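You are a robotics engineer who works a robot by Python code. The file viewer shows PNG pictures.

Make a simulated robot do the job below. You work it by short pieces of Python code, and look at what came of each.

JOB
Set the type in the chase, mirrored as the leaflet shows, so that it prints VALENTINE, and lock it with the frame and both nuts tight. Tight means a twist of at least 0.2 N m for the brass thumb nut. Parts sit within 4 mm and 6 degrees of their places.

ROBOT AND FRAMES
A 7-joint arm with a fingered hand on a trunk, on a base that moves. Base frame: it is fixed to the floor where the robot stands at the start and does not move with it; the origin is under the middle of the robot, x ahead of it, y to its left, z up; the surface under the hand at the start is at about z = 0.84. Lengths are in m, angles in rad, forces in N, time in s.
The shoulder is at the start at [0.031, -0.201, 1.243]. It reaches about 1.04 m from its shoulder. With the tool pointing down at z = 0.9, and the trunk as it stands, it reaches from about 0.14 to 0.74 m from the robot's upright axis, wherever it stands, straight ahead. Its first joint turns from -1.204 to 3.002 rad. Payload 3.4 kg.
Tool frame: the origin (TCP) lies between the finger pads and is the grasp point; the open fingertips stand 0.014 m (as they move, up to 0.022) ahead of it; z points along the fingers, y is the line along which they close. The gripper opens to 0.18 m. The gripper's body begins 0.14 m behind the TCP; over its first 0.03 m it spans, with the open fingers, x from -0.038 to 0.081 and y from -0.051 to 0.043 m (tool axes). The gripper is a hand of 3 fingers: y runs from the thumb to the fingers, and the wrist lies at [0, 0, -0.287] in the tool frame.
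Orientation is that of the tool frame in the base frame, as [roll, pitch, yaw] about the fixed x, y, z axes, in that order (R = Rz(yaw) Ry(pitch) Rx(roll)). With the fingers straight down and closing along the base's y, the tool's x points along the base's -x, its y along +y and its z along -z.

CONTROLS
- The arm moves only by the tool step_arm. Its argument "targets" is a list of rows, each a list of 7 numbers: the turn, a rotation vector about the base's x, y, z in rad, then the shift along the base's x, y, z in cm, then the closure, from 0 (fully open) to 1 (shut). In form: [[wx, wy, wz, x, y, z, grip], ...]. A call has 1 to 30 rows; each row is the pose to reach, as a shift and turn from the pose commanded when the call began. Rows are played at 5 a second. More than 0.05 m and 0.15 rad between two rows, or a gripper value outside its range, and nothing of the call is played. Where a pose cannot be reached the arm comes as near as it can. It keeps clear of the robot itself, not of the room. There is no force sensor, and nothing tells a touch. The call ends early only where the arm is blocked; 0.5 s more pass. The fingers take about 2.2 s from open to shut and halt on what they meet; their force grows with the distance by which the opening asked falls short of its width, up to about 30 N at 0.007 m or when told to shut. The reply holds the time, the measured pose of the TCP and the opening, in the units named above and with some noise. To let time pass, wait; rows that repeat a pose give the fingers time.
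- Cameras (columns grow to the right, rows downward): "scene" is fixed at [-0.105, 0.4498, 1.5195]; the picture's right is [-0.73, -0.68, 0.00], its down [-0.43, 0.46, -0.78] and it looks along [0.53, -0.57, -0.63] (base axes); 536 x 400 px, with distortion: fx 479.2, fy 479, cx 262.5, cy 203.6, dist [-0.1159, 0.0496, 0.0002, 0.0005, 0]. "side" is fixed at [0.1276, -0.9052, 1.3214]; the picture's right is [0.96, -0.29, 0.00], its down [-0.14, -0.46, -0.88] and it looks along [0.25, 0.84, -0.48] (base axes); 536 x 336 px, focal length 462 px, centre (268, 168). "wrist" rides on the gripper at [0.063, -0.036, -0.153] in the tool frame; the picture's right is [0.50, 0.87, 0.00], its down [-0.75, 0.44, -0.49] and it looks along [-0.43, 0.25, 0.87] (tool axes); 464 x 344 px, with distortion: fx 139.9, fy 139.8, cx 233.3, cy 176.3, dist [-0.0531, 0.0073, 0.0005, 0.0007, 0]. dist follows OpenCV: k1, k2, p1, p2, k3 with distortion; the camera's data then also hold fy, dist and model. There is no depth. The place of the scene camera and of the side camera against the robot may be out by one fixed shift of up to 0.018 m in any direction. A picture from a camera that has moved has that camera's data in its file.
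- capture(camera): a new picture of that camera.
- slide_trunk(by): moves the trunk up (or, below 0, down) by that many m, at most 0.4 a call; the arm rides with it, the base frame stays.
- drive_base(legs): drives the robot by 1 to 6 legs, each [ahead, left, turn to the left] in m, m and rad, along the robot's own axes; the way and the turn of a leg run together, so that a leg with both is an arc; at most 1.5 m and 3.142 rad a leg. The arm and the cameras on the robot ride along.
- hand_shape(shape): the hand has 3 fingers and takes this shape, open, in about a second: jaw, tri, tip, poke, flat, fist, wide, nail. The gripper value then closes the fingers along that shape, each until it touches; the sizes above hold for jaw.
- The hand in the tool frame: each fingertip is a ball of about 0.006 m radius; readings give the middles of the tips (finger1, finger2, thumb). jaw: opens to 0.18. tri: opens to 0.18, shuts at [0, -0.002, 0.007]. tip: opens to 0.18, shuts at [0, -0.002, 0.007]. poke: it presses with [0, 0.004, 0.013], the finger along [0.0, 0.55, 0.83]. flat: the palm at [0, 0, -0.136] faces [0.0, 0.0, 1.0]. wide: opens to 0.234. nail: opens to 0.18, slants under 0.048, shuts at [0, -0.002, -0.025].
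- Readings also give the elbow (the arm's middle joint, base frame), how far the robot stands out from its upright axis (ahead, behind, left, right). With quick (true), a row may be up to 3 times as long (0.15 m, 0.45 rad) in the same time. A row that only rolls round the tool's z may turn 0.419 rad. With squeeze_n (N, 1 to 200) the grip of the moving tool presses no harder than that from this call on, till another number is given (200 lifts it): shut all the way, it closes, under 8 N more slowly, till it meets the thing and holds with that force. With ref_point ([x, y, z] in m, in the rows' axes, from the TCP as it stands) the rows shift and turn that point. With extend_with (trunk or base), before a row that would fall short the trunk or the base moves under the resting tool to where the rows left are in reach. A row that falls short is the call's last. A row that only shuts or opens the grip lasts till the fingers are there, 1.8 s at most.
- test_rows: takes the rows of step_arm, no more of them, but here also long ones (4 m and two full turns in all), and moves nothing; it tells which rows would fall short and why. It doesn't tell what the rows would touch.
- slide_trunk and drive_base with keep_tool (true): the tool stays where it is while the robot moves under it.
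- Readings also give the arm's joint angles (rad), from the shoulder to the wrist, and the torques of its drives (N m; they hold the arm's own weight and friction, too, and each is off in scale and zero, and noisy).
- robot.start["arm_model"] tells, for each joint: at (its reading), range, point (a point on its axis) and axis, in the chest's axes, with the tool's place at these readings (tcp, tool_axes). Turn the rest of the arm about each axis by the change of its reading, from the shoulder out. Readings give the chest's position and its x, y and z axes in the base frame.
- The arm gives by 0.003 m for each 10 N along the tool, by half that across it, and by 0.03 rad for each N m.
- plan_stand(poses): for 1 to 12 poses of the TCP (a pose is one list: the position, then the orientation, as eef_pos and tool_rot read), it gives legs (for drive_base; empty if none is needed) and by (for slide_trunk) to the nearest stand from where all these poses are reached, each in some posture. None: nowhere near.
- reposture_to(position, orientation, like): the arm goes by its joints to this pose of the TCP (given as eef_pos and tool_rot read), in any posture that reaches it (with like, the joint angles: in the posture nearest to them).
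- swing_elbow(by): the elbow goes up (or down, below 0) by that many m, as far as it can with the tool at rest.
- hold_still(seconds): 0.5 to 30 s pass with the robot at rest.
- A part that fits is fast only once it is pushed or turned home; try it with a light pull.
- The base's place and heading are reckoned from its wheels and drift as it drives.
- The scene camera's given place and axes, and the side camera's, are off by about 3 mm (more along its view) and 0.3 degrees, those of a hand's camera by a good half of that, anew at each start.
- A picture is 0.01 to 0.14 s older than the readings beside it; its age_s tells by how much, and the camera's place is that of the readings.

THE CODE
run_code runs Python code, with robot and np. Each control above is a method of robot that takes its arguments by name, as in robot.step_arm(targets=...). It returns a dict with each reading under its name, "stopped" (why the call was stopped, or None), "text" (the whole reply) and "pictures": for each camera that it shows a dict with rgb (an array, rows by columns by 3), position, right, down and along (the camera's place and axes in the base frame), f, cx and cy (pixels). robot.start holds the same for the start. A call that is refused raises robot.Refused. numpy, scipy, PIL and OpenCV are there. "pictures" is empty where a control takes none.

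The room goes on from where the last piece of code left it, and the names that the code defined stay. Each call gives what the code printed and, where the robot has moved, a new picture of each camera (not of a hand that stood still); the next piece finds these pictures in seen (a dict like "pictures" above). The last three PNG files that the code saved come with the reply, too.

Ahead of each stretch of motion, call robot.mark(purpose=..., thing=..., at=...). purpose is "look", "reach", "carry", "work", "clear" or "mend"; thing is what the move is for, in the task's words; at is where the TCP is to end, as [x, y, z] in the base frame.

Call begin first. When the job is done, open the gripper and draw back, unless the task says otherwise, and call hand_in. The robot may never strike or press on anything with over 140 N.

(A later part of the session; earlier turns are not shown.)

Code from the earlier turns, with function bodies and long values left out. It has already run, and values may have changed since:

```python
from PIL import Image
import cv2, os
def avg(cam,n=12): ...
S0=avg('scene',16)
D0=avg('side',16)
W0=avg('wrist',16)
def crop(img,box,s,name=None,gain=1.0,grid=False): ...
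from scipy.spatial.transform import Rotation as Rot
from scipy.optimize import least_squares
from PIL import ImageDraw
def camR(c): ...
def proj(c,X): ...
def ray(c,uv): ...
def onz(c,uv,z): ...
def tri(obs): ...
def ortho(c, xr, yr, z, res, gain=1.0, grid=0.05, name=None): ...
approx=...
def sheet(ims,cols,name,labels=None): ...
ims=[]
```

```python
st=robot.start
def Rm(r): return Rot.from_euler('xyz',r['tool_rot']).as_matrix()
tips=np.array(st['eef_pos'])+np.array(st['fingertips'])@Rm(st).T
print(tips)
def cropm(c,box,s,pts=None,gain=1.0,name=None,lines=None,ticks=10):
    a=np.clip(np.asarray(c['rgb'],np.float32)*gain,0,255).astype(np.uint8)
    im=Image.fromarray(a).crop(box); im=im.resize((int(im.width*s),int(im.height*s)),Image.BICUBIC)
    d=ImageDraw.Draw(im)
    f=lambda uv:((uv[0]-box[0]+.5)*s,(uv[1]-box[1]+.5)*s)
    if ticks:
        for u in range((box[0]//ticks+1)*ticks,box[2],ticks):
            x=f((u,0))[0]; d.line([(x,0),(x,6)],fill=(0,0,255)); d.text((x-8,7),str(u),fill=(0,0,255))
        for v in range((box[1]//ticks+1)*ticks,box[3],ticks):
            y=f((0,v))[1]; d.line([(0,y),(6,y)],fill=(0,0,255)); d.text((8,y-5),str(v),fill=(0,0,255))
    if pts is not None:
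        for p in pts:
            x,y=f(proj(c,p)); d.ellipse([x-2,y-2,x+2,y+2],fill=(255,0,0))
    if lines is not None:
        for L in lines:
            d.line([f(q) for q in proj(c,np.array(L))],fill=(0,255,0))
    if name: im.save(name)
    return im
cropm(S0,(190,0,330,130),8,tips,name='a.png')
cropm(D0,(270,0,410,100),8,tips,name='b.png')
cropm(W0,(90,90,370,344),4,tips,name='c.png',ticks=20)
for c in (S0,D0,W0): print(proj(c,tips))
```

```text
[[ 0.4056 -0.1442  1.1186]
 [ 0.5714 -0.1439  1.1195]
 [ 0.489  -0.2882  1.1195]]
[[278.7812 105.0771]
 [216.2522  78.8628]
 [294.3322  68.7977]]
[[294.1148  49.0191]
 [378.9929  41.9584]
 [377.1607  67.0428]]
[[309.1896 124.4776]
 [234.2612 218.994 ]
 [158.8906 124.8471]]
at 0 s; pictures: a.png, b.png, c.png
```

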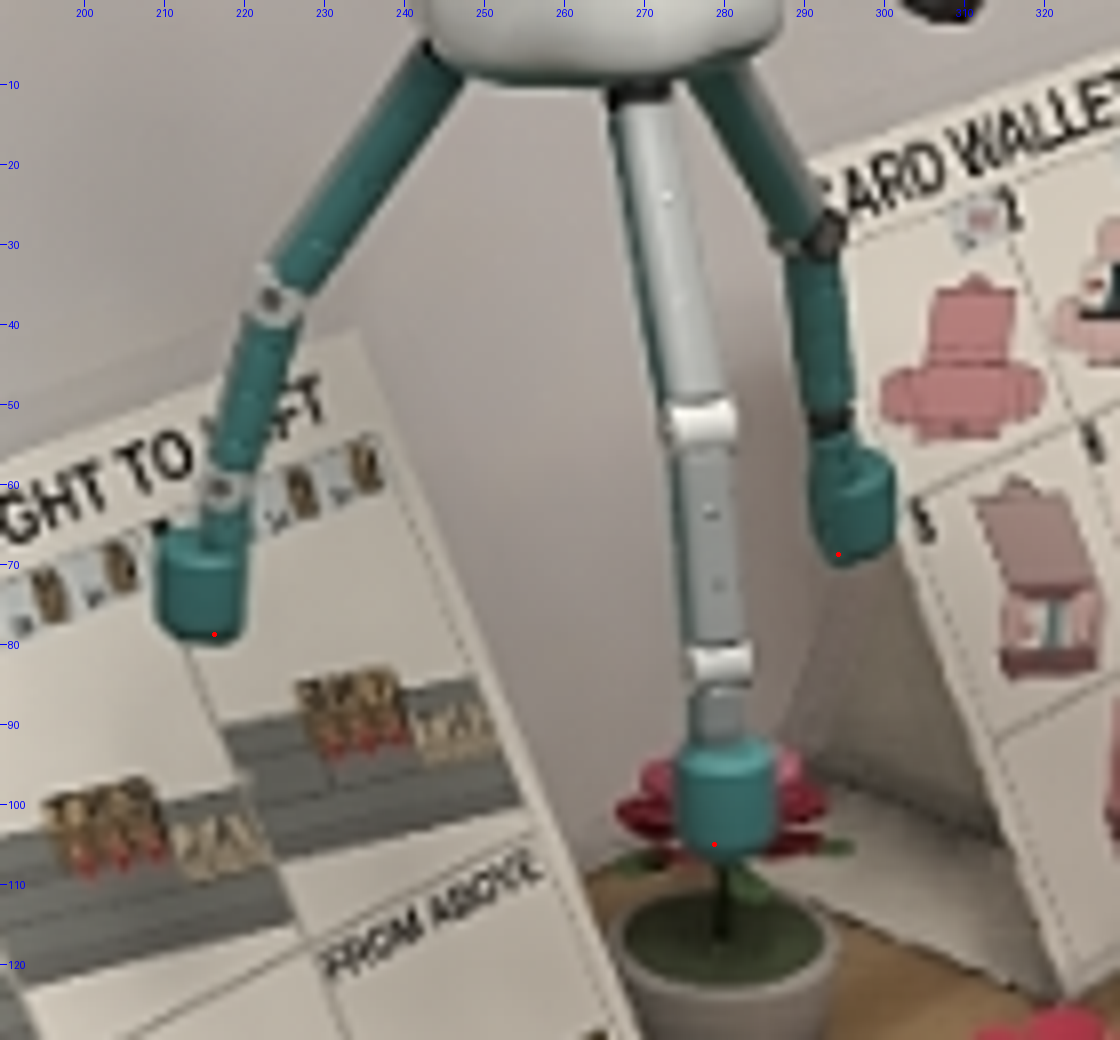

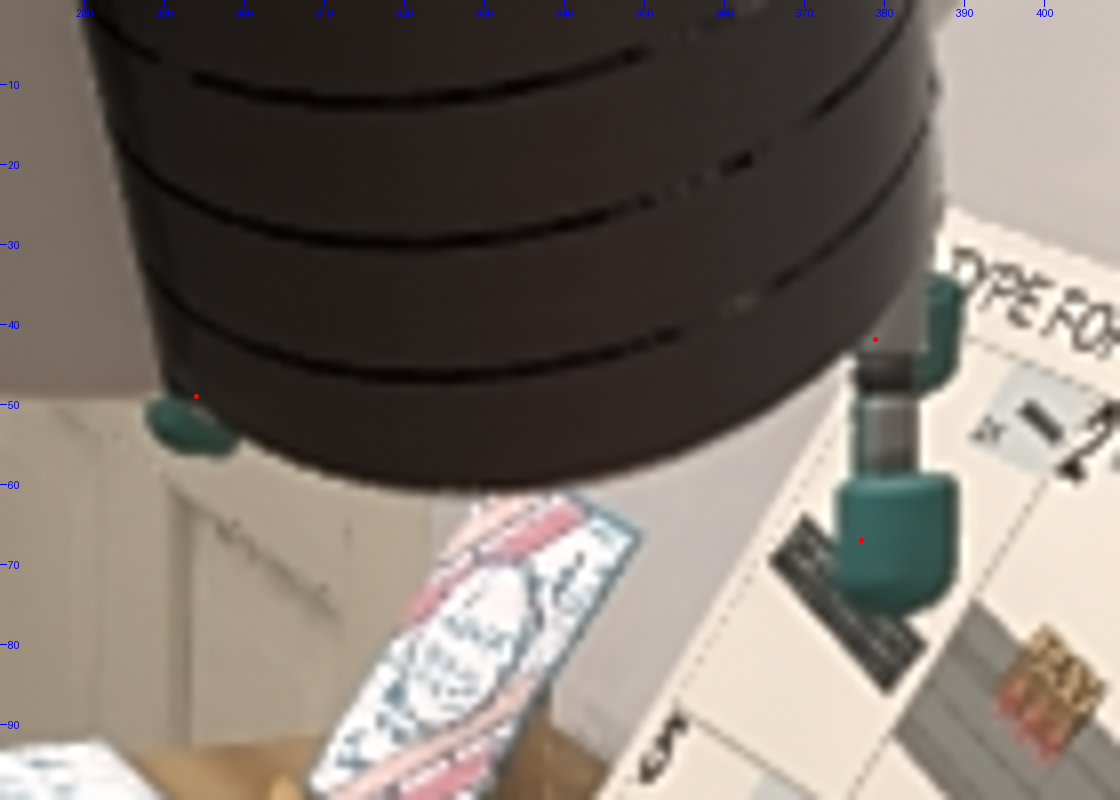

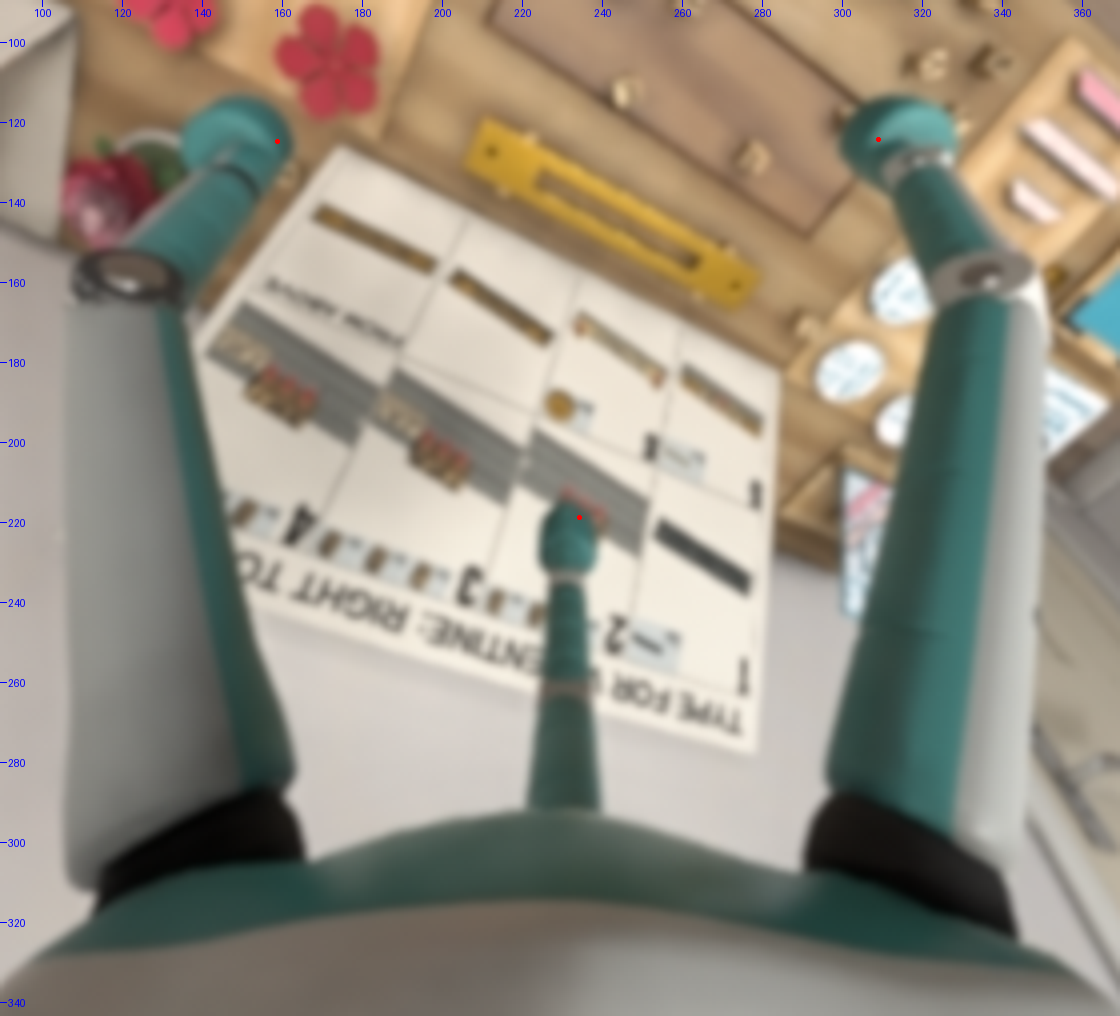

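```python
cropm(S0,(280,190,380,290),11,gain=1.5,name='a.png',ticks=5)
cropm(D0,(190,160,290,255),11,gain=1.5,name='b.png',ticks=5)
cropm(W0,(195,5,345,175),7,gain=1.1,name='c.png',ticks=10)
```

```text
at 0 s; pictures: a.png, b.png, c.png
```

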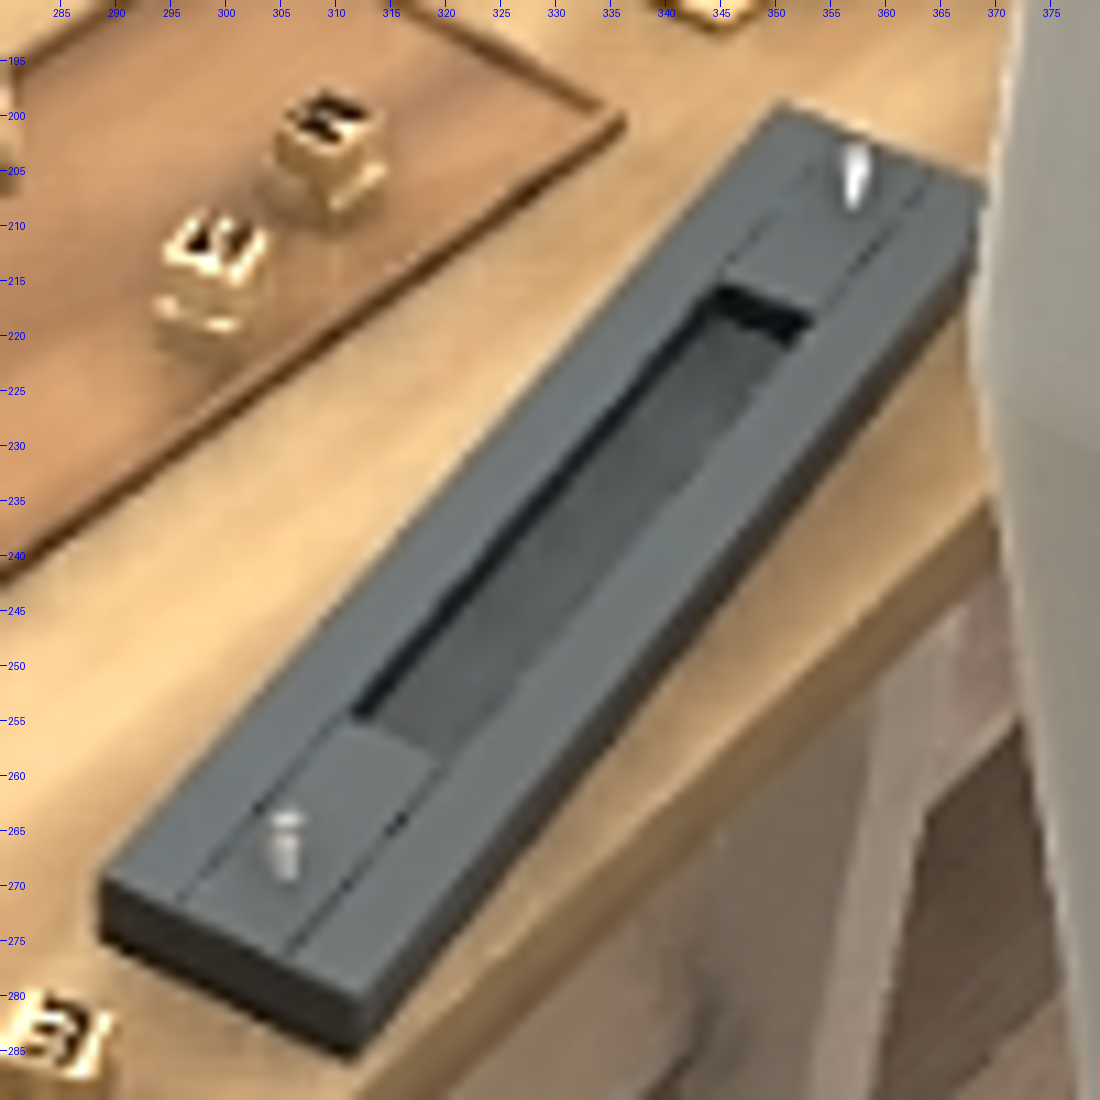

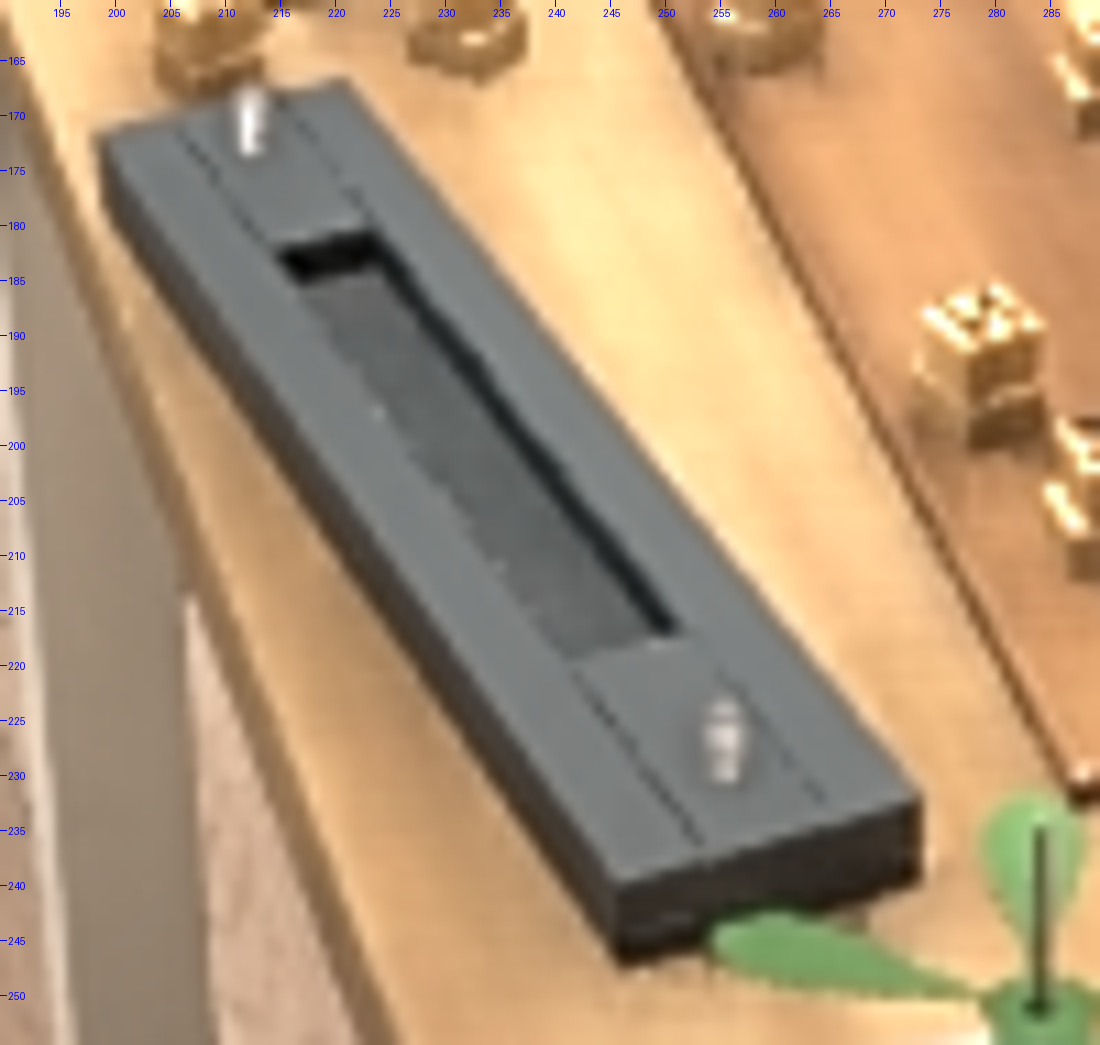

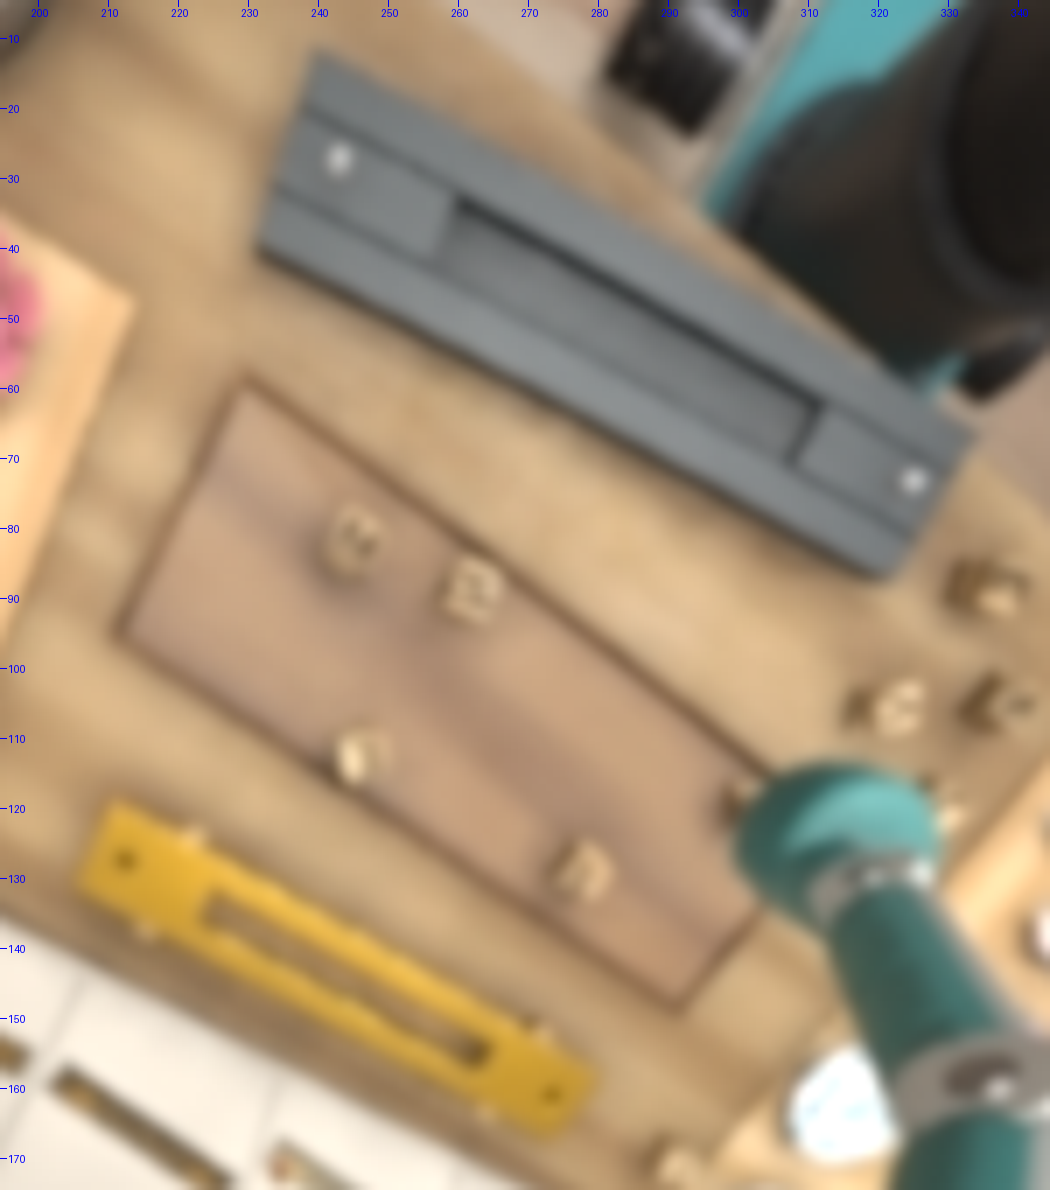

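```python
cropm(S0,(180,140,360,270),7,gain=1.3,name='a.png',ticks=10)
cropm(D0,(230,130,430,260),6.5,gain=1.2,name='b.png',ticks=10)
a=cropm(S0,(135,312,165,342),14,gain=1.3,ticks=5); b=cropm(S0,(337,142,367,172),14,gain=1.3,ticks=5)
c=cropm(D0,(220,107,250,137),14,gain=1.2,ticks=5); d=cropm(D0,(360,268,390,298),14,gain=1.2,ticks=5)
e=cropm(W0,(138,33,168,63),14,gain=1.0,ticks=5); f=cropm(W0,(338,143,368,173),14,gain=1.0,ticks=5)
sheet([a,b,c,d,e,f],3,'c.png')
```

```text
at 0 s; pictures: a.png, b.png, c.png
```

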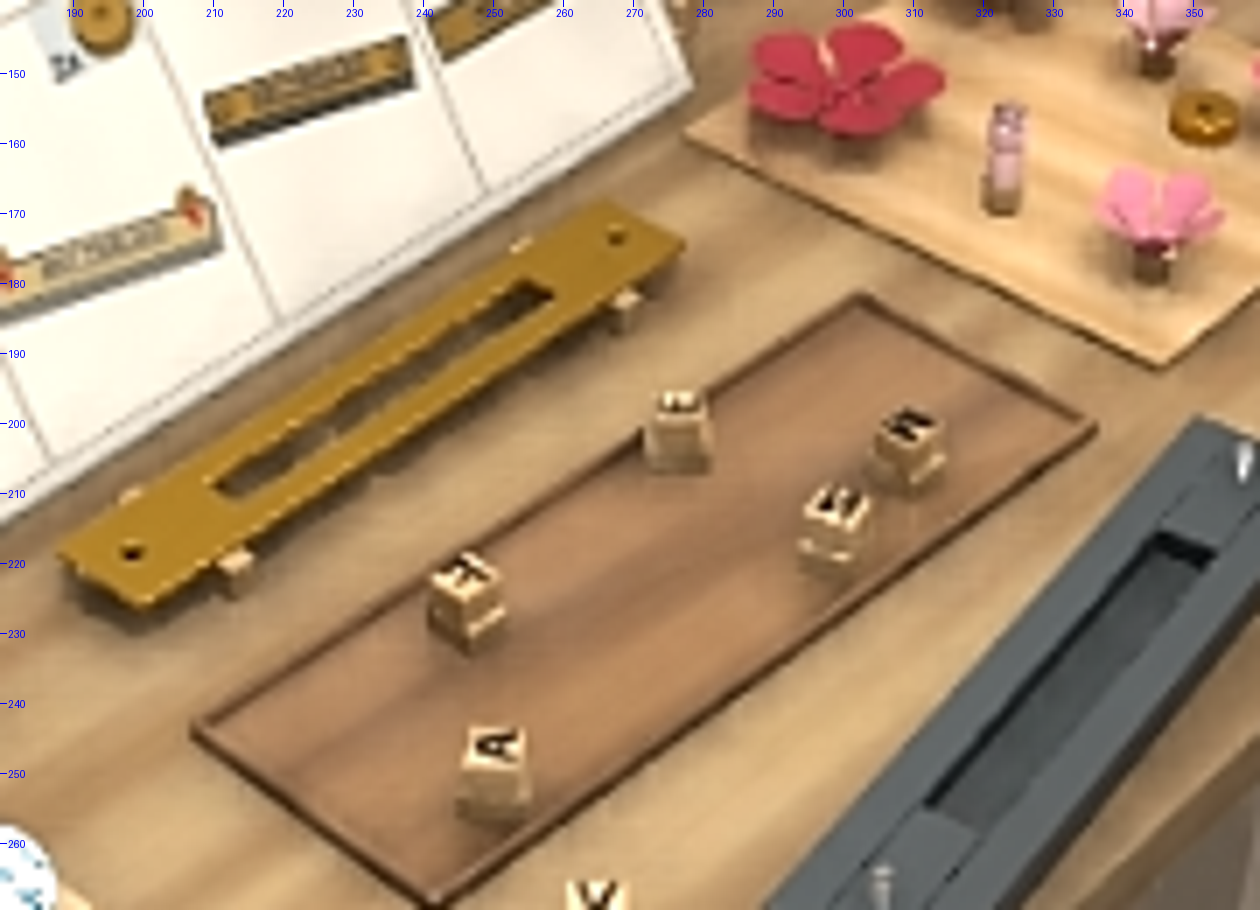

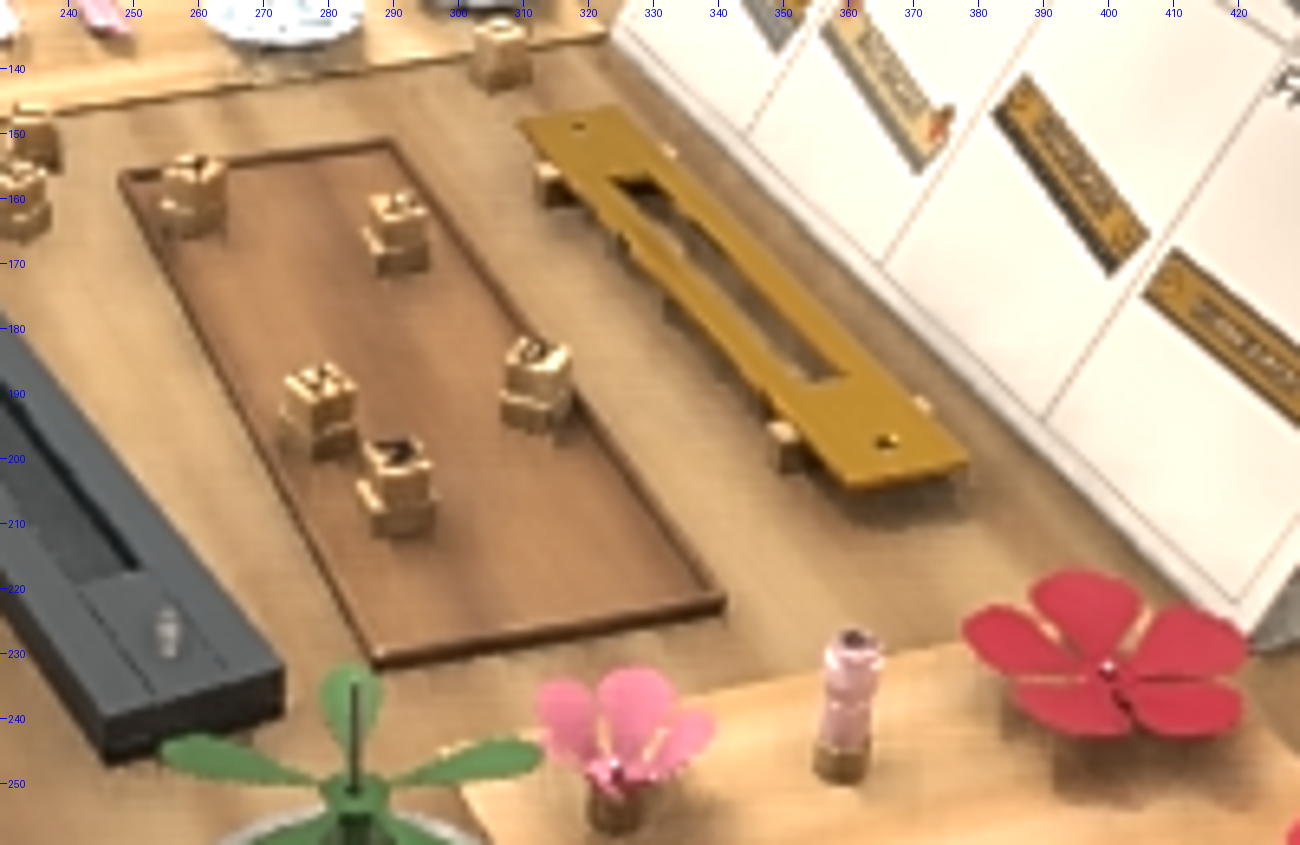

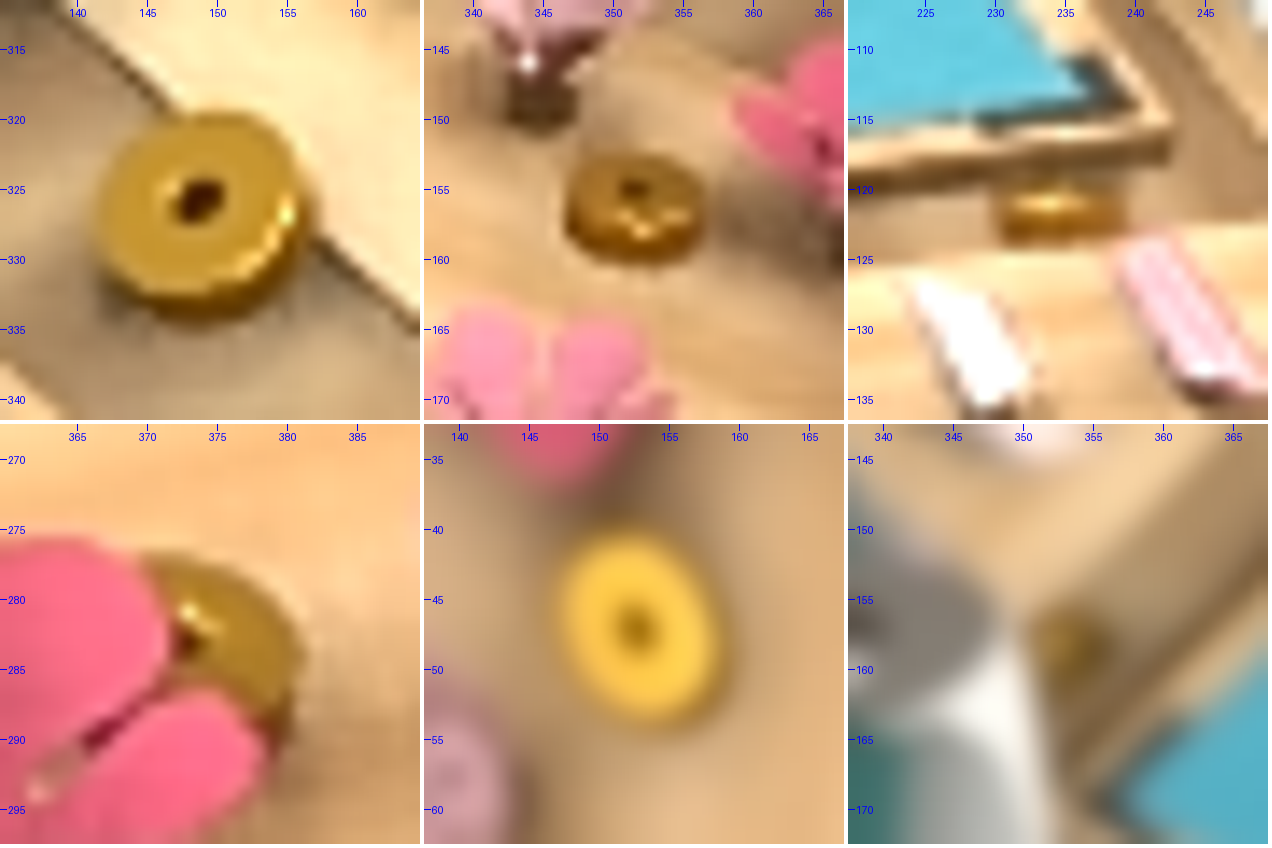

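```python
def cp(box0,s): return lambda X,Y:np.array([box0[0]+X/s-.5,box0[1]+Y/s-.5])
s1=cp((280,190),11); d1=cp((190,160),11); w1=cp((195,5),7); s2=cp((180,140),7); d2=cp((230,130),6.5)
OBS={
'cFL':{'S':s1(100,878),'D':d1(345,76),'W':w1(885,572)},
'cNL':{'S':s1(362,997),'D':d1(95,137),'W':w1(978,432)},
'cFR':{'S':s1(778,100),'D':d1(921,795),'W':w1(255,243)},
'cNR':{'D':d1(618,885),'W':w1(318,47)},
'hFL':{'S':s1(345,715),'D':d1(375,227),'W':w1(795,468)},
'hNL':{'S':s1(440,762),'D':d1(270,250),'W':w1(828,402)},
'hFR':{'S':s1(722,282),'D':d1(688,637),'W':w1(433,265)},
'hNR':{'S':s1(818,322),'D':d1(568,662),'W':w1(458,195)},
'sL':{'S':s1(287,845),'D':d1(250.5,122),'W':w1(914,480)},
'sR':{'S':s1(855,176),'D':d1(726,741),'W':w1(339,158)},
'fL':{'S':s2(132,553),'D':d2(579,126),'W':w1(551,1093)},
'fR':{'S':s2(617,238),'D':d2(886,442),'W':w1(125,860)},
'fNL':{'S':s2(143,607),'D':d2(516,121),'W':w1(600,1075)},
'fFL':{'S':s2(55,555),'D':d2(614,103),'W':w1(548,1140)},
'fNR':{'S':s2(688,243),'D':d2(847,484),'W':w1(112,795)},
'fFR':{'S':s2(603,198),'D':d2(970,461),'W':w1(75,882)},
'tNR':{'S':s2(1098,424),'D':d2(373,660),'W':w1(243,372)},
'tFR':{'S':s2(860,290),'D':d2(725,595),'W':w1(108,635)},
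'tFL':{'S':s2(190,726),'D':d2(392,138),'W':w1(678,1015)},
'tNL':{'S':s2(436,900),'D':d2(118,173)},
'nR':{'S':np.array([351.5,155.0]),'D':np.array([372.3,283.0]),'W':np.array([152.7,47.0])},
'nL':{'S':np.array([148.6,325.7]),'D':np.array([234.5,119.5]),'W':np.array([353.0,158.0])},
}
def adj(c,p):
    c=dict(c); R=Rot.from_rotvec(p[3:6]).as_matrix(); c['position']=c['position']+p[:3]
    for k in('right','down','along'): c[k]=R@c[k]
    return c
C0={'S':S0,'D':D0,'W':W0}
names=list(OBS)
X0=np.array([tri([(C0[k],v) for k,v in OBS[n].items()])[0] for n in names])
def res(p):
    sh=p[:3]; cs={'S':adj(S0,p[3:9]+np.r_[sh,0,0,0]),'D':adj(D0,p[9:15]+np.r_[sh,0,0,0]),'W':adj(W0,p[15:21])}
    X=p[21:].reshape(-1,3); r=[]
    for i,n in enumerate(names):
        for k,v in OBS[n].items(): r+=list((proj(cs[k],X[i])-v)/0.35)
    r+=list(sh/0.01)+list(p[3:6]/0.003)+list(p[6:9]/0.004)+list(p[9:12]/0.003)+list(p[12:15]/0.004)+list(p[15:18]/0.0012)+list(p[18:21]/0.003)
    ch=[X[names.index(n),2] for n in names[:8]]; r+=list((np.array(ch)-np.mean(ch))/0.0003)
    return np.array(r)
o=least_squares(res,np.r_[np.zeros(21),X0.ravel()],loss='soft_l1')
p=o.x; print(p[:3],p[3:9],p[9:15],p[15:21],np.sqrt(np.mean(o.fun**2)))
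X=dict(zip(names,p[21:].reshape(-1,3)))
for n in names: print(n,X[n])
pS=p[3:9]+np.r_[p[:3],0,0,0]; pD=p[9:15]+np.r_[p[:3],0,0,0]
S1=adj(S0,pS);D1=adj(D0,pD)
nd=lambda a,b:np.linalg.norm(X[a]-X[b])*1000
print('chase',nd('cFL','cFR'),nd('cNL','cNR'),nd('cFL','cNL'),nd('cFR','cNR'),'chan',nd('hFL','hFR'),nd('hNL','hNR'),nd('hFL','hNL'),nd('hFR','hNR'),'studs',nd('sL','sR'),'holes',nd('fL','fR'),'frame',nd('fNL','fNR'),nd('fNL','fFL'),nd('fNR','fFR'))
```

```text
[-0.0019 -0.0003  0.0008] [ 0.0003  0.0004 -0.0056  0.0013  0.      0.0014] [-0.0004 -0.0004  0.0063 -0.0021  0.0034 -0.0032] [ 0.      0.     -0.      0.0027 -0.0013  0.0013] 0.8467421011342805
cFL [ 0.2825 -0.0404  0.8535]
cNL [ 0.2322 -0.0483  0.8535]
cFR [ 0.3206 -0.296   0.8536]
cNR [ 0.2693 -0.3034  0.8535]
hFL [ 0.276  -0.0982  0.8536]
hNL [ 0.2557 -0.1009  0.8536]
hFR [ 0.2965 -0.2425  0.8534]
hNR [ 0.2763 -0.2449  0.8535]
sL [ 0.2596 -0.062   0.8602]
sR [ 0.292  -0.2817  0.8599]
fL [ 0.5179 -0.0216  0.853 ]
fR [ 0.5227 -0.2437  0.853 ]
fNL [ 0.4986 -0.0082  0.8517]
fFL [ 0.5374 -0.0064  0.8514]
fNR [ 0.5027 -0.2591  0.852 ]
fFR [ 0.5424 -0.2586  0.8521]
tNR [ 0.3493 -0.2847  0.8409]
tFR [ 0.4512 -0.2879  0.8429]
tFL [0.4582 0.0101 0.8419]
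tNL [0.356  0.0113 0.843 ]
nR [ 0.4243 -0.4542  0.849 ]
nL [0.374  0.2187 0.8476]
chase 258.4360522078519 257.7733125106098 51.00611775216422 51.7772463335416 chan 145.7339668709549 145.51851080931579 20.476419349913023 20.36712583844444 studs 222.06872385426732 holes 222.13123211015466 frame 250.9522472601309 38.81980931970832 39.705026454832065
at 0 s; pictures: none, as the robot has not moved
```

```python
import time
from scipy.ndimage import gaussian_filter
def rays_grid(c,box,ss):
    us=(np.arange((box[2]-box[0])*ss)+.5)/ss-.5+box[0]; vs=(np.arange((box[3]-box[1])*ss)+.5)/ss-.5+box[1]
    U,V=np.meshgrid(us,vs)
    x0=(U-c['cx'])/c['f']; y0=(V-c['cy'])/c.get('fy',c['f']); x,y=x0.copy(),y0.copy()
    d=c.get('dist',None)
    if d is not None:
        k1,k2,p1,p2,k3=d
        for i in range(15):
            r2=x*x+y*y; f=1+k1*r2+k2*r2**2
            x,y=(x0-2*p1*x*y-p2*(r2+2*x*x))/f,(y0-p1*(r2+2*y*y)-2*p2*x*y)/f
    return np.stack([x,y,np.ones_like(x)],-1)
def hitbox(o,d,lo,hi):
    inv=1/np.where(np.abs(d)<1e-9,1e-9,d); t1=(np.array(lo)-o)*inv; t2=(np.array(hi)-o)*inv
    tn=np.minimum(t1,t2); tf=np.maximum(t1,t2).min(-1); ax=tn.argmax(-1); t=tn.max(-1)
    return np.where((t<tf)&(t>0),t,np.inf),ax
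# letter strokes in reading coords (a right, b up), unit = half letter height; mirrored on the type
GL={'V':[(-.8,1,0,-.9),(.8,1,0,-.9)],'A':[(-.8,-1,0,.9),(.8,-1,0,.9),(-.45,-.35,.45,-.35)],'L':[(-.45,1,-.45,-1),(-.45,-.85,.6,-.85)],
'E':[(-.5,1,-.5,-1),(-.5,.85,.62,.85),(-.5,0,.55,0),(-.5,-.85,.62,-.85)],'F':[(-.45,1,-.45,-1),(-.45,.85,.6,.85),(-.45,0,.5,0)],
'N':[(-.6,-1,-.6,1),(-.55,.9,.55,-.9),(.6,-1,.6,1)],'T':[(0,1,0,-1),(-.8,.85,.8,.85)],'I':[(0,1,0,-1)],
'M':[(-.75,-1,-.75,1),(-.7,.9,0,-.7),(0,-.7,.7,.9),(.75,-1,.75,1)],'W':[(-1,1,-.5,-.9),(-.5,-.9,0,.8),(0,.8,.5,-.9),(.5,-.9,1,1)],
'Z':[(-.6,.85,.6,.85),(.55,.8,-.55,-.8),(-.6,-.85,.6,-.85)],'H':[(-.6,-1,-.6,1),(.6,-1,.6,1),(-.6,0,.6,0)]}
def glyph(ch,x,y,hh,sw):
    a=y/hh; b=x/hh; m=np.zeros(a.shape,bool)   # piece frame: x = letter up, y = left; mirrored => reading right = +y
    for a0,b0,a1,b1 in GL[ch]:
        L=np.hypot(a1-a0,b1-b0); ta,tb=(a1-a0)/L,(b1-b0)/L
        s=(a-a0)*ta+(b-b0)*tb; n=-(a-a0)*tb+(b-b0)*ta
        m|=(s>-.02)&(s<L+.02)&(np.abs(n)<sw/hh/2)
    return m&(np.abs(b)<1.02)
DIM=dict(W=.0156,Df=.0196,Hf=.009,Wn=.0156,Dn=.015,H=.021,hh=.0052,sw=.0018,lh=.0008)
def render_piece(o,d,pos,R,ch,D):
    o=(o-pos)@R; d=d@R
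    t1,a1=hitbox(o,d,[-D['Df']/2,-D['W']/2,0],[D['Df']/2,D['W']/2,D['Hf']])
    t2,a2=hitbox(o,d,[-D['Dn']/2,-D['Wn']/2,D['Hf']],[D['Dn']/2,D['Wn']/2,D['H']])
    lab=np.where(t2<=t1,4+a2,1+a1); t=np.minimum(t1,t2); lab[~np.isfinite(t)]=0
    if ch:
        g=np.zeros(lab.shape,bool)
        for h in (0,D['lh']/2,D['lh']):
            tt=(D['H']+h-o[2])/d[...,2]; g|=glyph(ch,o[0]+tt*d[...,0],o[1]+tt*d[...,1],D['hh'],D['sw'])
        lab[g]=7; t=np.where(g,np.minimum(t,tt),t)
    return lab,t
def lin(a): return (np.asarray(a,np.float32)/255)
class View:
    def __init__(s,c,box,ss=5,sig=0.5,mask=None):
        box=[max(int(box[0]),0),max(int(box[1]),0),min(int(box[2]),c['rgb'].shape[1]),min(int(box[3]),c['rgb'].shape[0])]
        s.c=c;s.box=box;s.ss=ss;s.sig=sig; s.dc=rays_grid(c,box,ss); s.setcam(c)
        s.img=lin(c['rgb'][box[1]:box[3],box[0]:box[2]]); h,w=s.img.shape[:2]
        s.w=np.ones((h,w),np.float32) if mask is None else mask[box[1]:box[3],box[0]:box[2]].astype(np.float32)
        s.yy,s.xx=np.meshgrid(np.linspace(-1,1,h),np.linspace(-1,1,w),indexing='ij')
    def setcam(s,c): s.o=np.array(c['position']); s.d=s.dc@camR(c)
    def fit(s,lab,n,smooth=(0,)):
        h,w=s.img.shape[:2]; cols=[]
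        for k in range(n):
            m=(lab==k).astype(np.float32)
            if not m.any(): continue
            m=cv2.resize(cv2.GaussianBlur(m,(0,0),s.sig*s.ss),(w,h),interpolation=cv2.INTER_AREA)
            cols.append(m)
            if k in smooth: cols+=[m*s.xx,m*s.yy,m*s.xx*s.yy,m*s.xx**2,m*s.yy**2]
        A=np.stack(cols,-1).reshape(h*w,-1); b=s.img.reshape(h*w,3); W=s.w.reshape(-1,1)
        Aw=A*W; mean=(b*W).sum(0)/W.sum()
        co=np.linalg.solve(Aw.T@Aw+2e-2*np.eye(A.shape[1]),Aw.T@((b-mean)*W))
        s.pred=(A@co+mean).reshape(h,w,3)
        return ((s.pred-s.img)*s.w[...,None]).ravel()
    def show(s,z=12):
        a=np.concatenate([s.img*(0.5+0.5*(s.w[...,None]>0)),s.pred],1); a=np.clip(a*255*1.15,0,255).astype(np.uint8)
        return Image.fromarray(a).resize((a.shape[1]*z,a.shape[0]*z),Image.BICUBIC)
def gn(f,x0,step,it=12,hub=0.05,verbose=False):
    x=np.array(x0,float); step=np.array(step,float); lam=1e-3
    cost=lambda r:np.sum(2*hub*hub*(np.sqrt(1+(r/hub)**2)-1))
    r=f(x); c=cost(r)
    for i in range(it):
        J=np.stack([(f(x+step*e)-f(x-step*e))/2 for e in np.eye(len(x))],1)
        w=1/np.sqrt(1+(r/hub)**2); H=J.T@(J*w[:,None]); g=J.T@(r*w); ok=False
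        for k in range(5):
            dx=-np.linalg.solve(H+lam*np.diag(np.diag(H)+1e-9),g); dx=np.clip(dx,-6,6)
            r2=f(x+dx*step); c2=cost(r2)
            if c2<c: x=x+dx*step;r=r2;c=c2;lam/=5;ok=True;break
            lam=lam*10+0.01
        if not ok or np.abs(dx).max()<0.03: break
    f(x); return x,c
def pbox(c,P,m=3):
    uv=proj(c,np.array(P)); return [np.floor(uv[:,0].min())-m,np.floor(uv[:,1].min())-m,np.ceil(uv[:,0].max())+m+1,np.ceil(uv[:,1].max())+m+1]
def cyl(x,y,z0,z1,r): return [[x+r*np.cos(a),y+r*np.sin(a),z] for a in np.arange(0,6.28,.5) for z in(z0,z1)]
def Rz(a): return Rot.from_euler('z',a).as_matrix()
ZT=0.8385
yaw0={'I':12,'p1':0,'p2':45,'A':45,'p3':105,'p4':0,'L':-10,'V':-45,'N':0,'E':-70,'p5':45}
let={'I':'I','p1':'F','p2':'E','A':'A','p3':'N','p4':'M','L':'L','V':'V','N':'N','E':'E','p5':'T'}
PP={}; ims=[]; t=time.time(); VW={}
for k in ['V','A','L','E','N','I','p1','p3','p4']:
    x,y=approx[k]; q=onz(S1,proj(S0,[x,y,0.86]),ZT+.021+(.002 if k in('A','p1','p3','p4') else 0))
    zb=q[2]-.021
    v=View(S1,pbox(S1,cyl(q[0],q[1],zb,zb+.021,.012),2),5,0.45); VW[k]=v
    f=lambda p:v.fit(render_piece(v.o,v.d,np.array([p[0],p[1],zb]),Rz(p[2]),let[k],DIM)[0],8)
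    p,c=gn(f,[q[0],q[1],np.radians(yaw0[k])],[.0003,.0003,.04]); PP[k]=np.array([p[0],p[1],zb,p[2]])
    print(k,p[:2],np.degrees(p[2]).round(1),round(c,3)); ims.append(v.show(10))
sheet(ims,3,'a.png'); print(time.time()-t)
```

```text
V [ 0.3132 -0.0066] -49.1 1.644
A [ 0.373  -0.0291] 38.1 1.844
L [0.33   0.0387] -13.6 1.99
E [ 0.2604 -0.0034] -69.2 3.277
N [0.2866 0.0339] 4.5 2.92
I [0.5155 0.0558] 13.5 1.972
p1 [ 0.4295 -0.0762] -2.3 2.671
p3 [ 0.3693 -0.1762] 106.2 2.435
p4 [ 0.3781 -0.2209] 3.4 2.157
2.497220039367676
at 0 s; pictures: a.png
```

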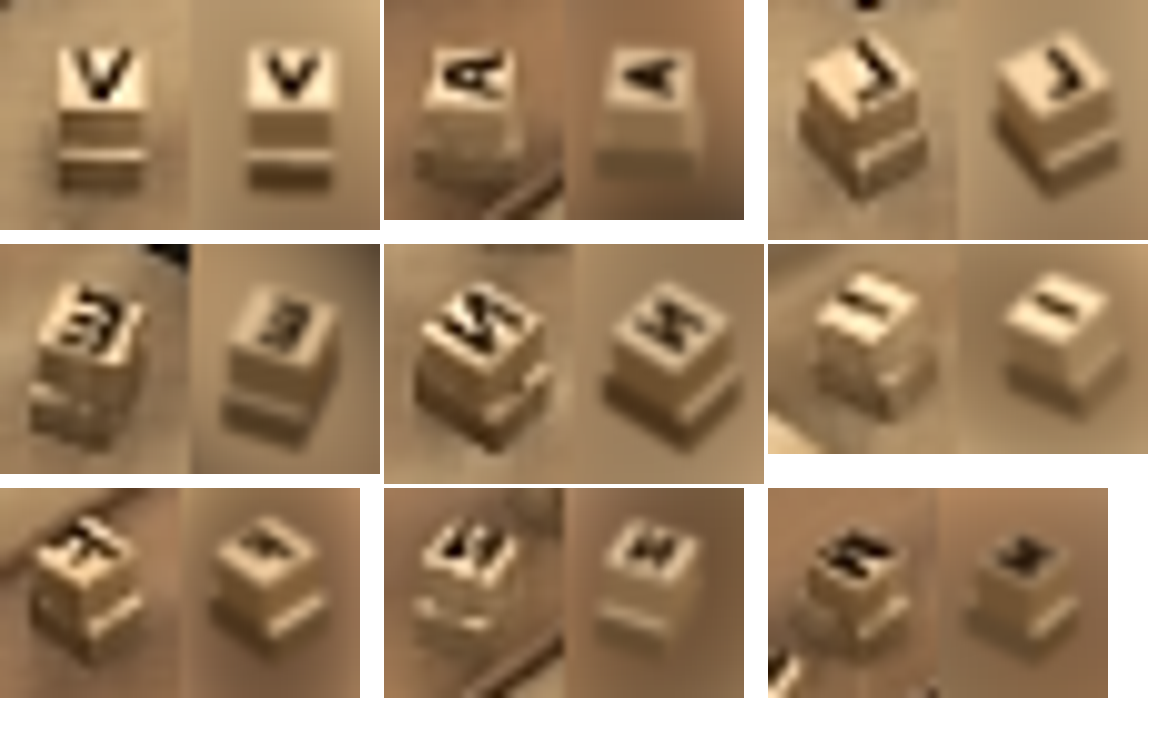

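```python
def _fit(s,lab,n,smooth=(0,)):
    h,w=s.img.shape[:2]; cols=[]
    for k in range(n):
        m=(lab==k).astype(np.float32)
        if not m.any(): continue
        if s.sig>0.05: m=cv2.GaussianBlur(m,(0,0),s.sig*s.ss)
        m=cv2.resize(m,(w,h),interpolation=cv2.INTER_AREA)
        if getattr(s,'sharp',0): m=m+s.sharp*(m-cv2.GaussianBlur(m,(0,0),1.0))
        cols.append(m)
        if k in smooth: cols+=[m*s.xx,m*s.yy,m*s.xx*s.yy,m*s.xx**2,m*s.yy**2]
    A=np.stack(cols,-1).reshape(h*w,-1); b=s.img.reshape(h*w,3); W=s.w.reshape(-1,1)
    Aw=A*W; mean=(b*W).sum(0)/W.sum()
    co=np.linalg.solve(Aw.T@Aw+2e-2*np.eye(A.shape[1]),Aw.T@((b-mean)*W))
    s.pred=(A@co+mean).reshape(h,w,3)
    return ((s.pred-s.img)*s.w[...,None]).ravel()
View.fit=_fit
DIM.update(hh=.006,sw=.002)
keys=['V','A','L','E','N','I','p1','p3']
for v in VW.values(): v.sig=0.25; v.sharp=0.3
dk=['W','Df','Hf','Wn','Dn','H','hh','sw','lh']
def rp(k,v,D,P=None):
    P=PP[k] if P is None else P
    return v.fit(render_piece(v.o,v.d,P[:3],Rz(P[3]),let[k],D)[0],8)
for rep in range(3):
    def f(p):
        D=dict(zip(dk,p[:9])); out=[]
        for k in keys:
            VW[k].sig=abs(p[9]);VW[k].sharp=p[10]
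            P=PP[k].copy(); dz=D['H']-DIM['H']; dv=ray(S1,proj(S1,P[:3])); P[:3]+= -dz*dv/dv[2]*np.array([1,1,0])*(-1)*(-1)*(-1)*(-1)*0+np.array([dv[0]/dv[2]*dz,dv[1]/dv[2]*dz,0])
            out.append(rp(k,VW[k],D,P))
        return np.concatenate(out)
    p,c=gn(f,[DIM[k] for k in dk]+[VW['V'].sig,VW['V'].sharp],[.0003]*6+[.0002]*3+[.05,.1],it=5)
    dz=p[5]-DIM['H']; DIM=dict(zip(dk,p[:9])); print(p[:9]*1000,p[9:],c)
    for k in keys:
        dv=ray(S1,proj(S1,PP[k][:3])); PP[k][:2]+=dv[:2]/dv[2]*dz
        q,c=gn(lambda q:rp(k,VW[k],DIM,np.array([q[0],q[1],PP[k][2],q[2]])),PP[k][[0,1,3]],[.0003,.0003,.04]); PP[k][[0,1,3]]=q
for k in keys: print(k,PP[k][:3],np.degrees(PP[k][3]).round(1))
sheet([VW[k].show(10) for k in keys],3,'a.png')
```

```text
[16.1719 19.4556 10.2706 15.8029 15.098  22.0229  6.3173  1.7245  1.5329] [ 0.224 -0.069] 14.097452227937357
[16.1719 19.4556 10.2706 15.8029 15.098  22.0229  6.3173  1.7245  1.5329] [ 0.224 -0.069] 13.599663301135596
[16.1719 19.4556 10.2706 15.8029 15.098  22.0229  6.3173  1.7245  1.5329] [ 0.224 -0.069] 13.599585610818991
V [ 0.3126 -0.006   0.8385] -50.2
A [ 0.3722 -0.0284  0.8405] 37.6
L [0.3295 0.0394 0.8385] -12.5
E [ 0.26   -0.0026  0.8385] -68.4
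N [0.286  0.0344 0.8385] 4.2
I [0.5146 0.0563 0.8385] 13.9
p1 [ 0.4287 -0.0751  0.8405] -2.2
p3 [ 0.3685 -0.1751  0.8405] 104.8
at 0 s; pictures: a.png
```

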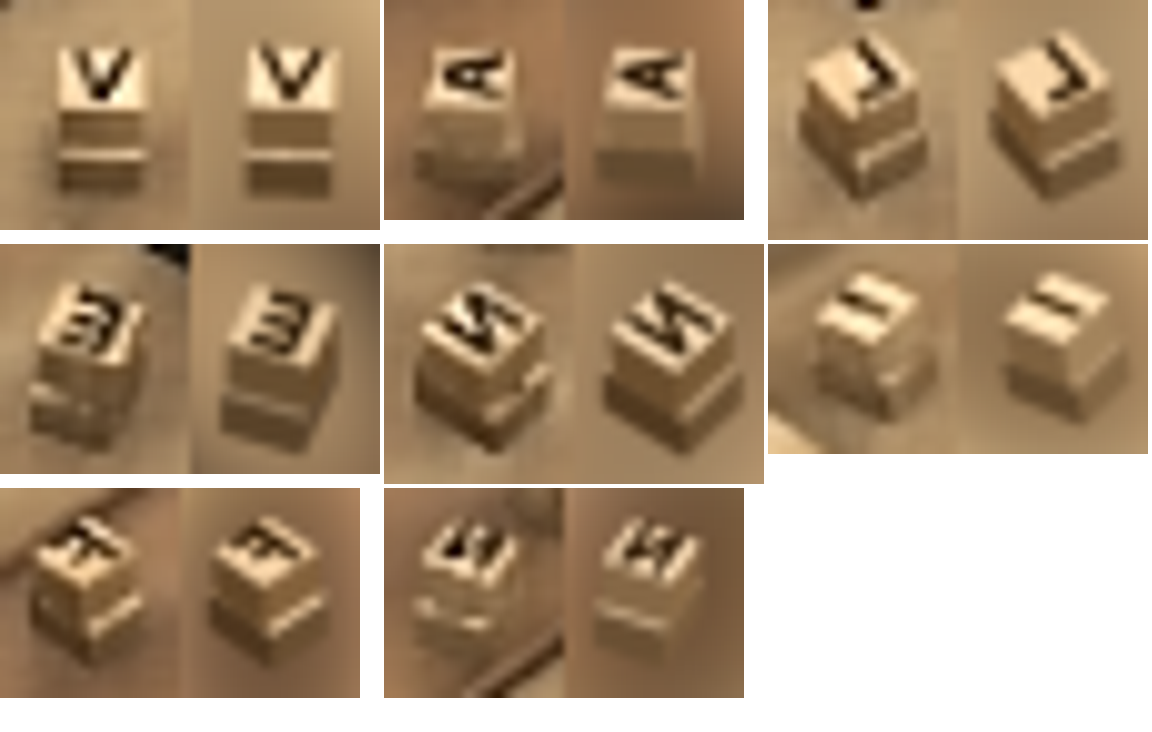

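```python
CD=dict(L=.258,B=.0512,Hc=.015,Lh=.1456,Bh=.0204,Dp=.008,sp=.222,sr=.0025,sh=.014)
def hitcyl(o,d,cx,cy,r,z0,z1):
    ox,oy=o[0]-cx,o[1]-cy; a=d[...,0]**2+d[...,1]**2+1e-12; b=ox*d[...,0]+oy*d[...,1]; disc=b*b-a*(ox*ox+oy*oy-r*r)
    sq=np.sqrt(np.maximum(disc,0)); t1=(-b-sq)/a; t2=(-b+sq)/a
    ta=(z1-o[2])/d[...,2]; tb=(z0-o[2])/d[...,2]; tn=np.minimum(ta,tb); tf=np.maximum(ta,tb)
    t=np.maximum(t1,tn); ok=(disc>0)&(t<np.minimum(t2,tf))&(t>0)
    return np.where(ok,t,np.inf),(tn>t1)
def render_chase(o,d,pos,R,D):
    # pos = centre of the top face; x across, y along
    o=(o-pos)@R; d=d@R
    t,a=hitbox(o,d,[-D['B']/2,-D['L']/2,-D['Hc']],[D['B']/2,D['L']/2,0]); lab=1+a; lab[~np.isfinite(t)]=0
    tt=-o[2]/d[...,2]; x=o[0]+tt*d[...,0]; y=o[1]+tt*d[...,1]
    ins=(np.abs(x)<D['Bh']/2)&(np.abs(y)<D['Lh']/2)&(tt>0)
    lab[(np.abs(np.abs(x)-D['Bh']/2)<.0004)&(np.abs(y)>D['Lh']/2)&(lab==3)]=9
    te=np.stack([(np.sign(d[...,0])*D['Bh']/2-o[0])/(d[...,0]+1e-12),(np.sign(d[...,1])*D['Lh']/2-o[1])/(d[...,1]+1e-12),(-D['Dp']-o[2])/d[...,2]],-1)
    lab=np.where(ins,4+te.argmin(-1),lab); t=np.where(ins,te.min(-1),t)
    for k,sg in enumerate((1,-1)):
        ts,top=hitcyl(o,d,0,sg*D['sp']/2,D['sr'],0,D['sh']); m=ts<t; lab[m]=7+k; t=np.minimum(t,ts)
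    return lab,t
def polymask(c,P,grow):
    m=np.zeros(c['rgb'].shape[:2],np.uint8); h=cv2.convexHull(proj(c,np.array(P)).round().astype(np.int32)); cv2.fillConvexPoly(m,h,1)
    return cv2.dilate(m,np.ones((2*grow+1,2*grow+1),np.uint8)) if grow else m
CH=np.array([0.2761,-0.1718,0.8535,np.arctan2(.0324,.2197)])
def chpts(CH,hx,hy,zs): return [CH[:3]+Rz(CH[3])@[a*hx,b*hy,z] for a in(-1,1) for b in(-1,1) for z in zs]
pts=chpts(CH,.0256,.129,(-.015,0))+chpts(CH,.003,.111,(.015,))
mS=polymask(S1,pts,2); mS[:,366:]=0
mD=polymask(D1,pts,2); mD[241:,252:]=0; mD[:167]=0
vS=View(S1,pbox(S1,pts),4,0.22,mS); vD=View(D1,pbox(D1,pts),4,0.22,mD)
ck=list(CD)
def f(p):
    D=dict(zip(ck,p[4:])); return np.concatenate([v.fit(render_chase(v.o,v.d,p[:3],Rz(p[3]),D)[0],10,smooth=(0,3,6)) for v in(vS,vD)])
p,c=gn(f,list(CH)+list(CD.values()),[.0004]*3+[.003]+[.0006]*9,it=8)
CH=p[:4].copy(); CD=dict(zip(ck,p[4:])); print(CH,np.degrees(CH[3]),{k:round(v*1000,2) for k,v in CD.items()})
sheet([vS.show(6),vD.show(6)],1,'a.png')
# arm model
AM=robot.start['arm_model']
def fk(q,st):
    T=np.eye(4); pts=[]
    for i in range(7):
        a=np.array(AM['axis'][i]);a/=np.linalg.norm(a);pt=np.array(AM['point'][i]);R=Rot.from_rotvec(a*(q[i]-AM['at'][i])).as_matrix()
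        pts.append(T[:3,:3]@pt+T[:3,3])
        M=np.eye(4);M[:3,:3]=R;M[:3,3]=pt-R@pt;T=T@M
    C=np.array(st['chest axes']).T; o=np.array(st['chest position'])
    return o+C@(T[:3,:3]@AM['tcp']+T[:3,3]), C@T[:3,:3]@np.array(AM['tool_axes']).T, o+np.array(pts)@C.T
print(fk(st['joint angles'],st))
```

```text
[ 0.2761 -0.172   0.8536  0.1445] 8.277568967837613 {'L': np.float64(259.51), 'B': np.float64(51.83), 'Hc': np.float64(16.81), 'Lh': np.float64(145.27), 'Bh': np.float64(20.95), 'Dp': np.float64(9.01), 'sp': np.float64(221.15), 'sr': np.float64(1.67), 'sh': np.float64(11.39)}
(array([ 0.4849, -0.1878,  1.1286]), array([[-0.9999,  0.0008,  0.0028],
       [ 0.0008,  1.    , -0.003 ],
       [-0.0028, -0.0031, -1.    ]]), array([[ 0.0316, -0.1262,  1.2431],
       [ 0.0316, -0.2011,  1.2432],
       [ 0.1106, -0.2853,  1.2447],
       [ 0.3159, -0.4616,  1.2623],
       [ 0.4033, -0.4007,  1.3131],
       [ 0.4842, -0.187 ,  1.4159],
       [ 0.4843, -0.1872,  1.3608]]))
at 0 s; pictures: a.png
```

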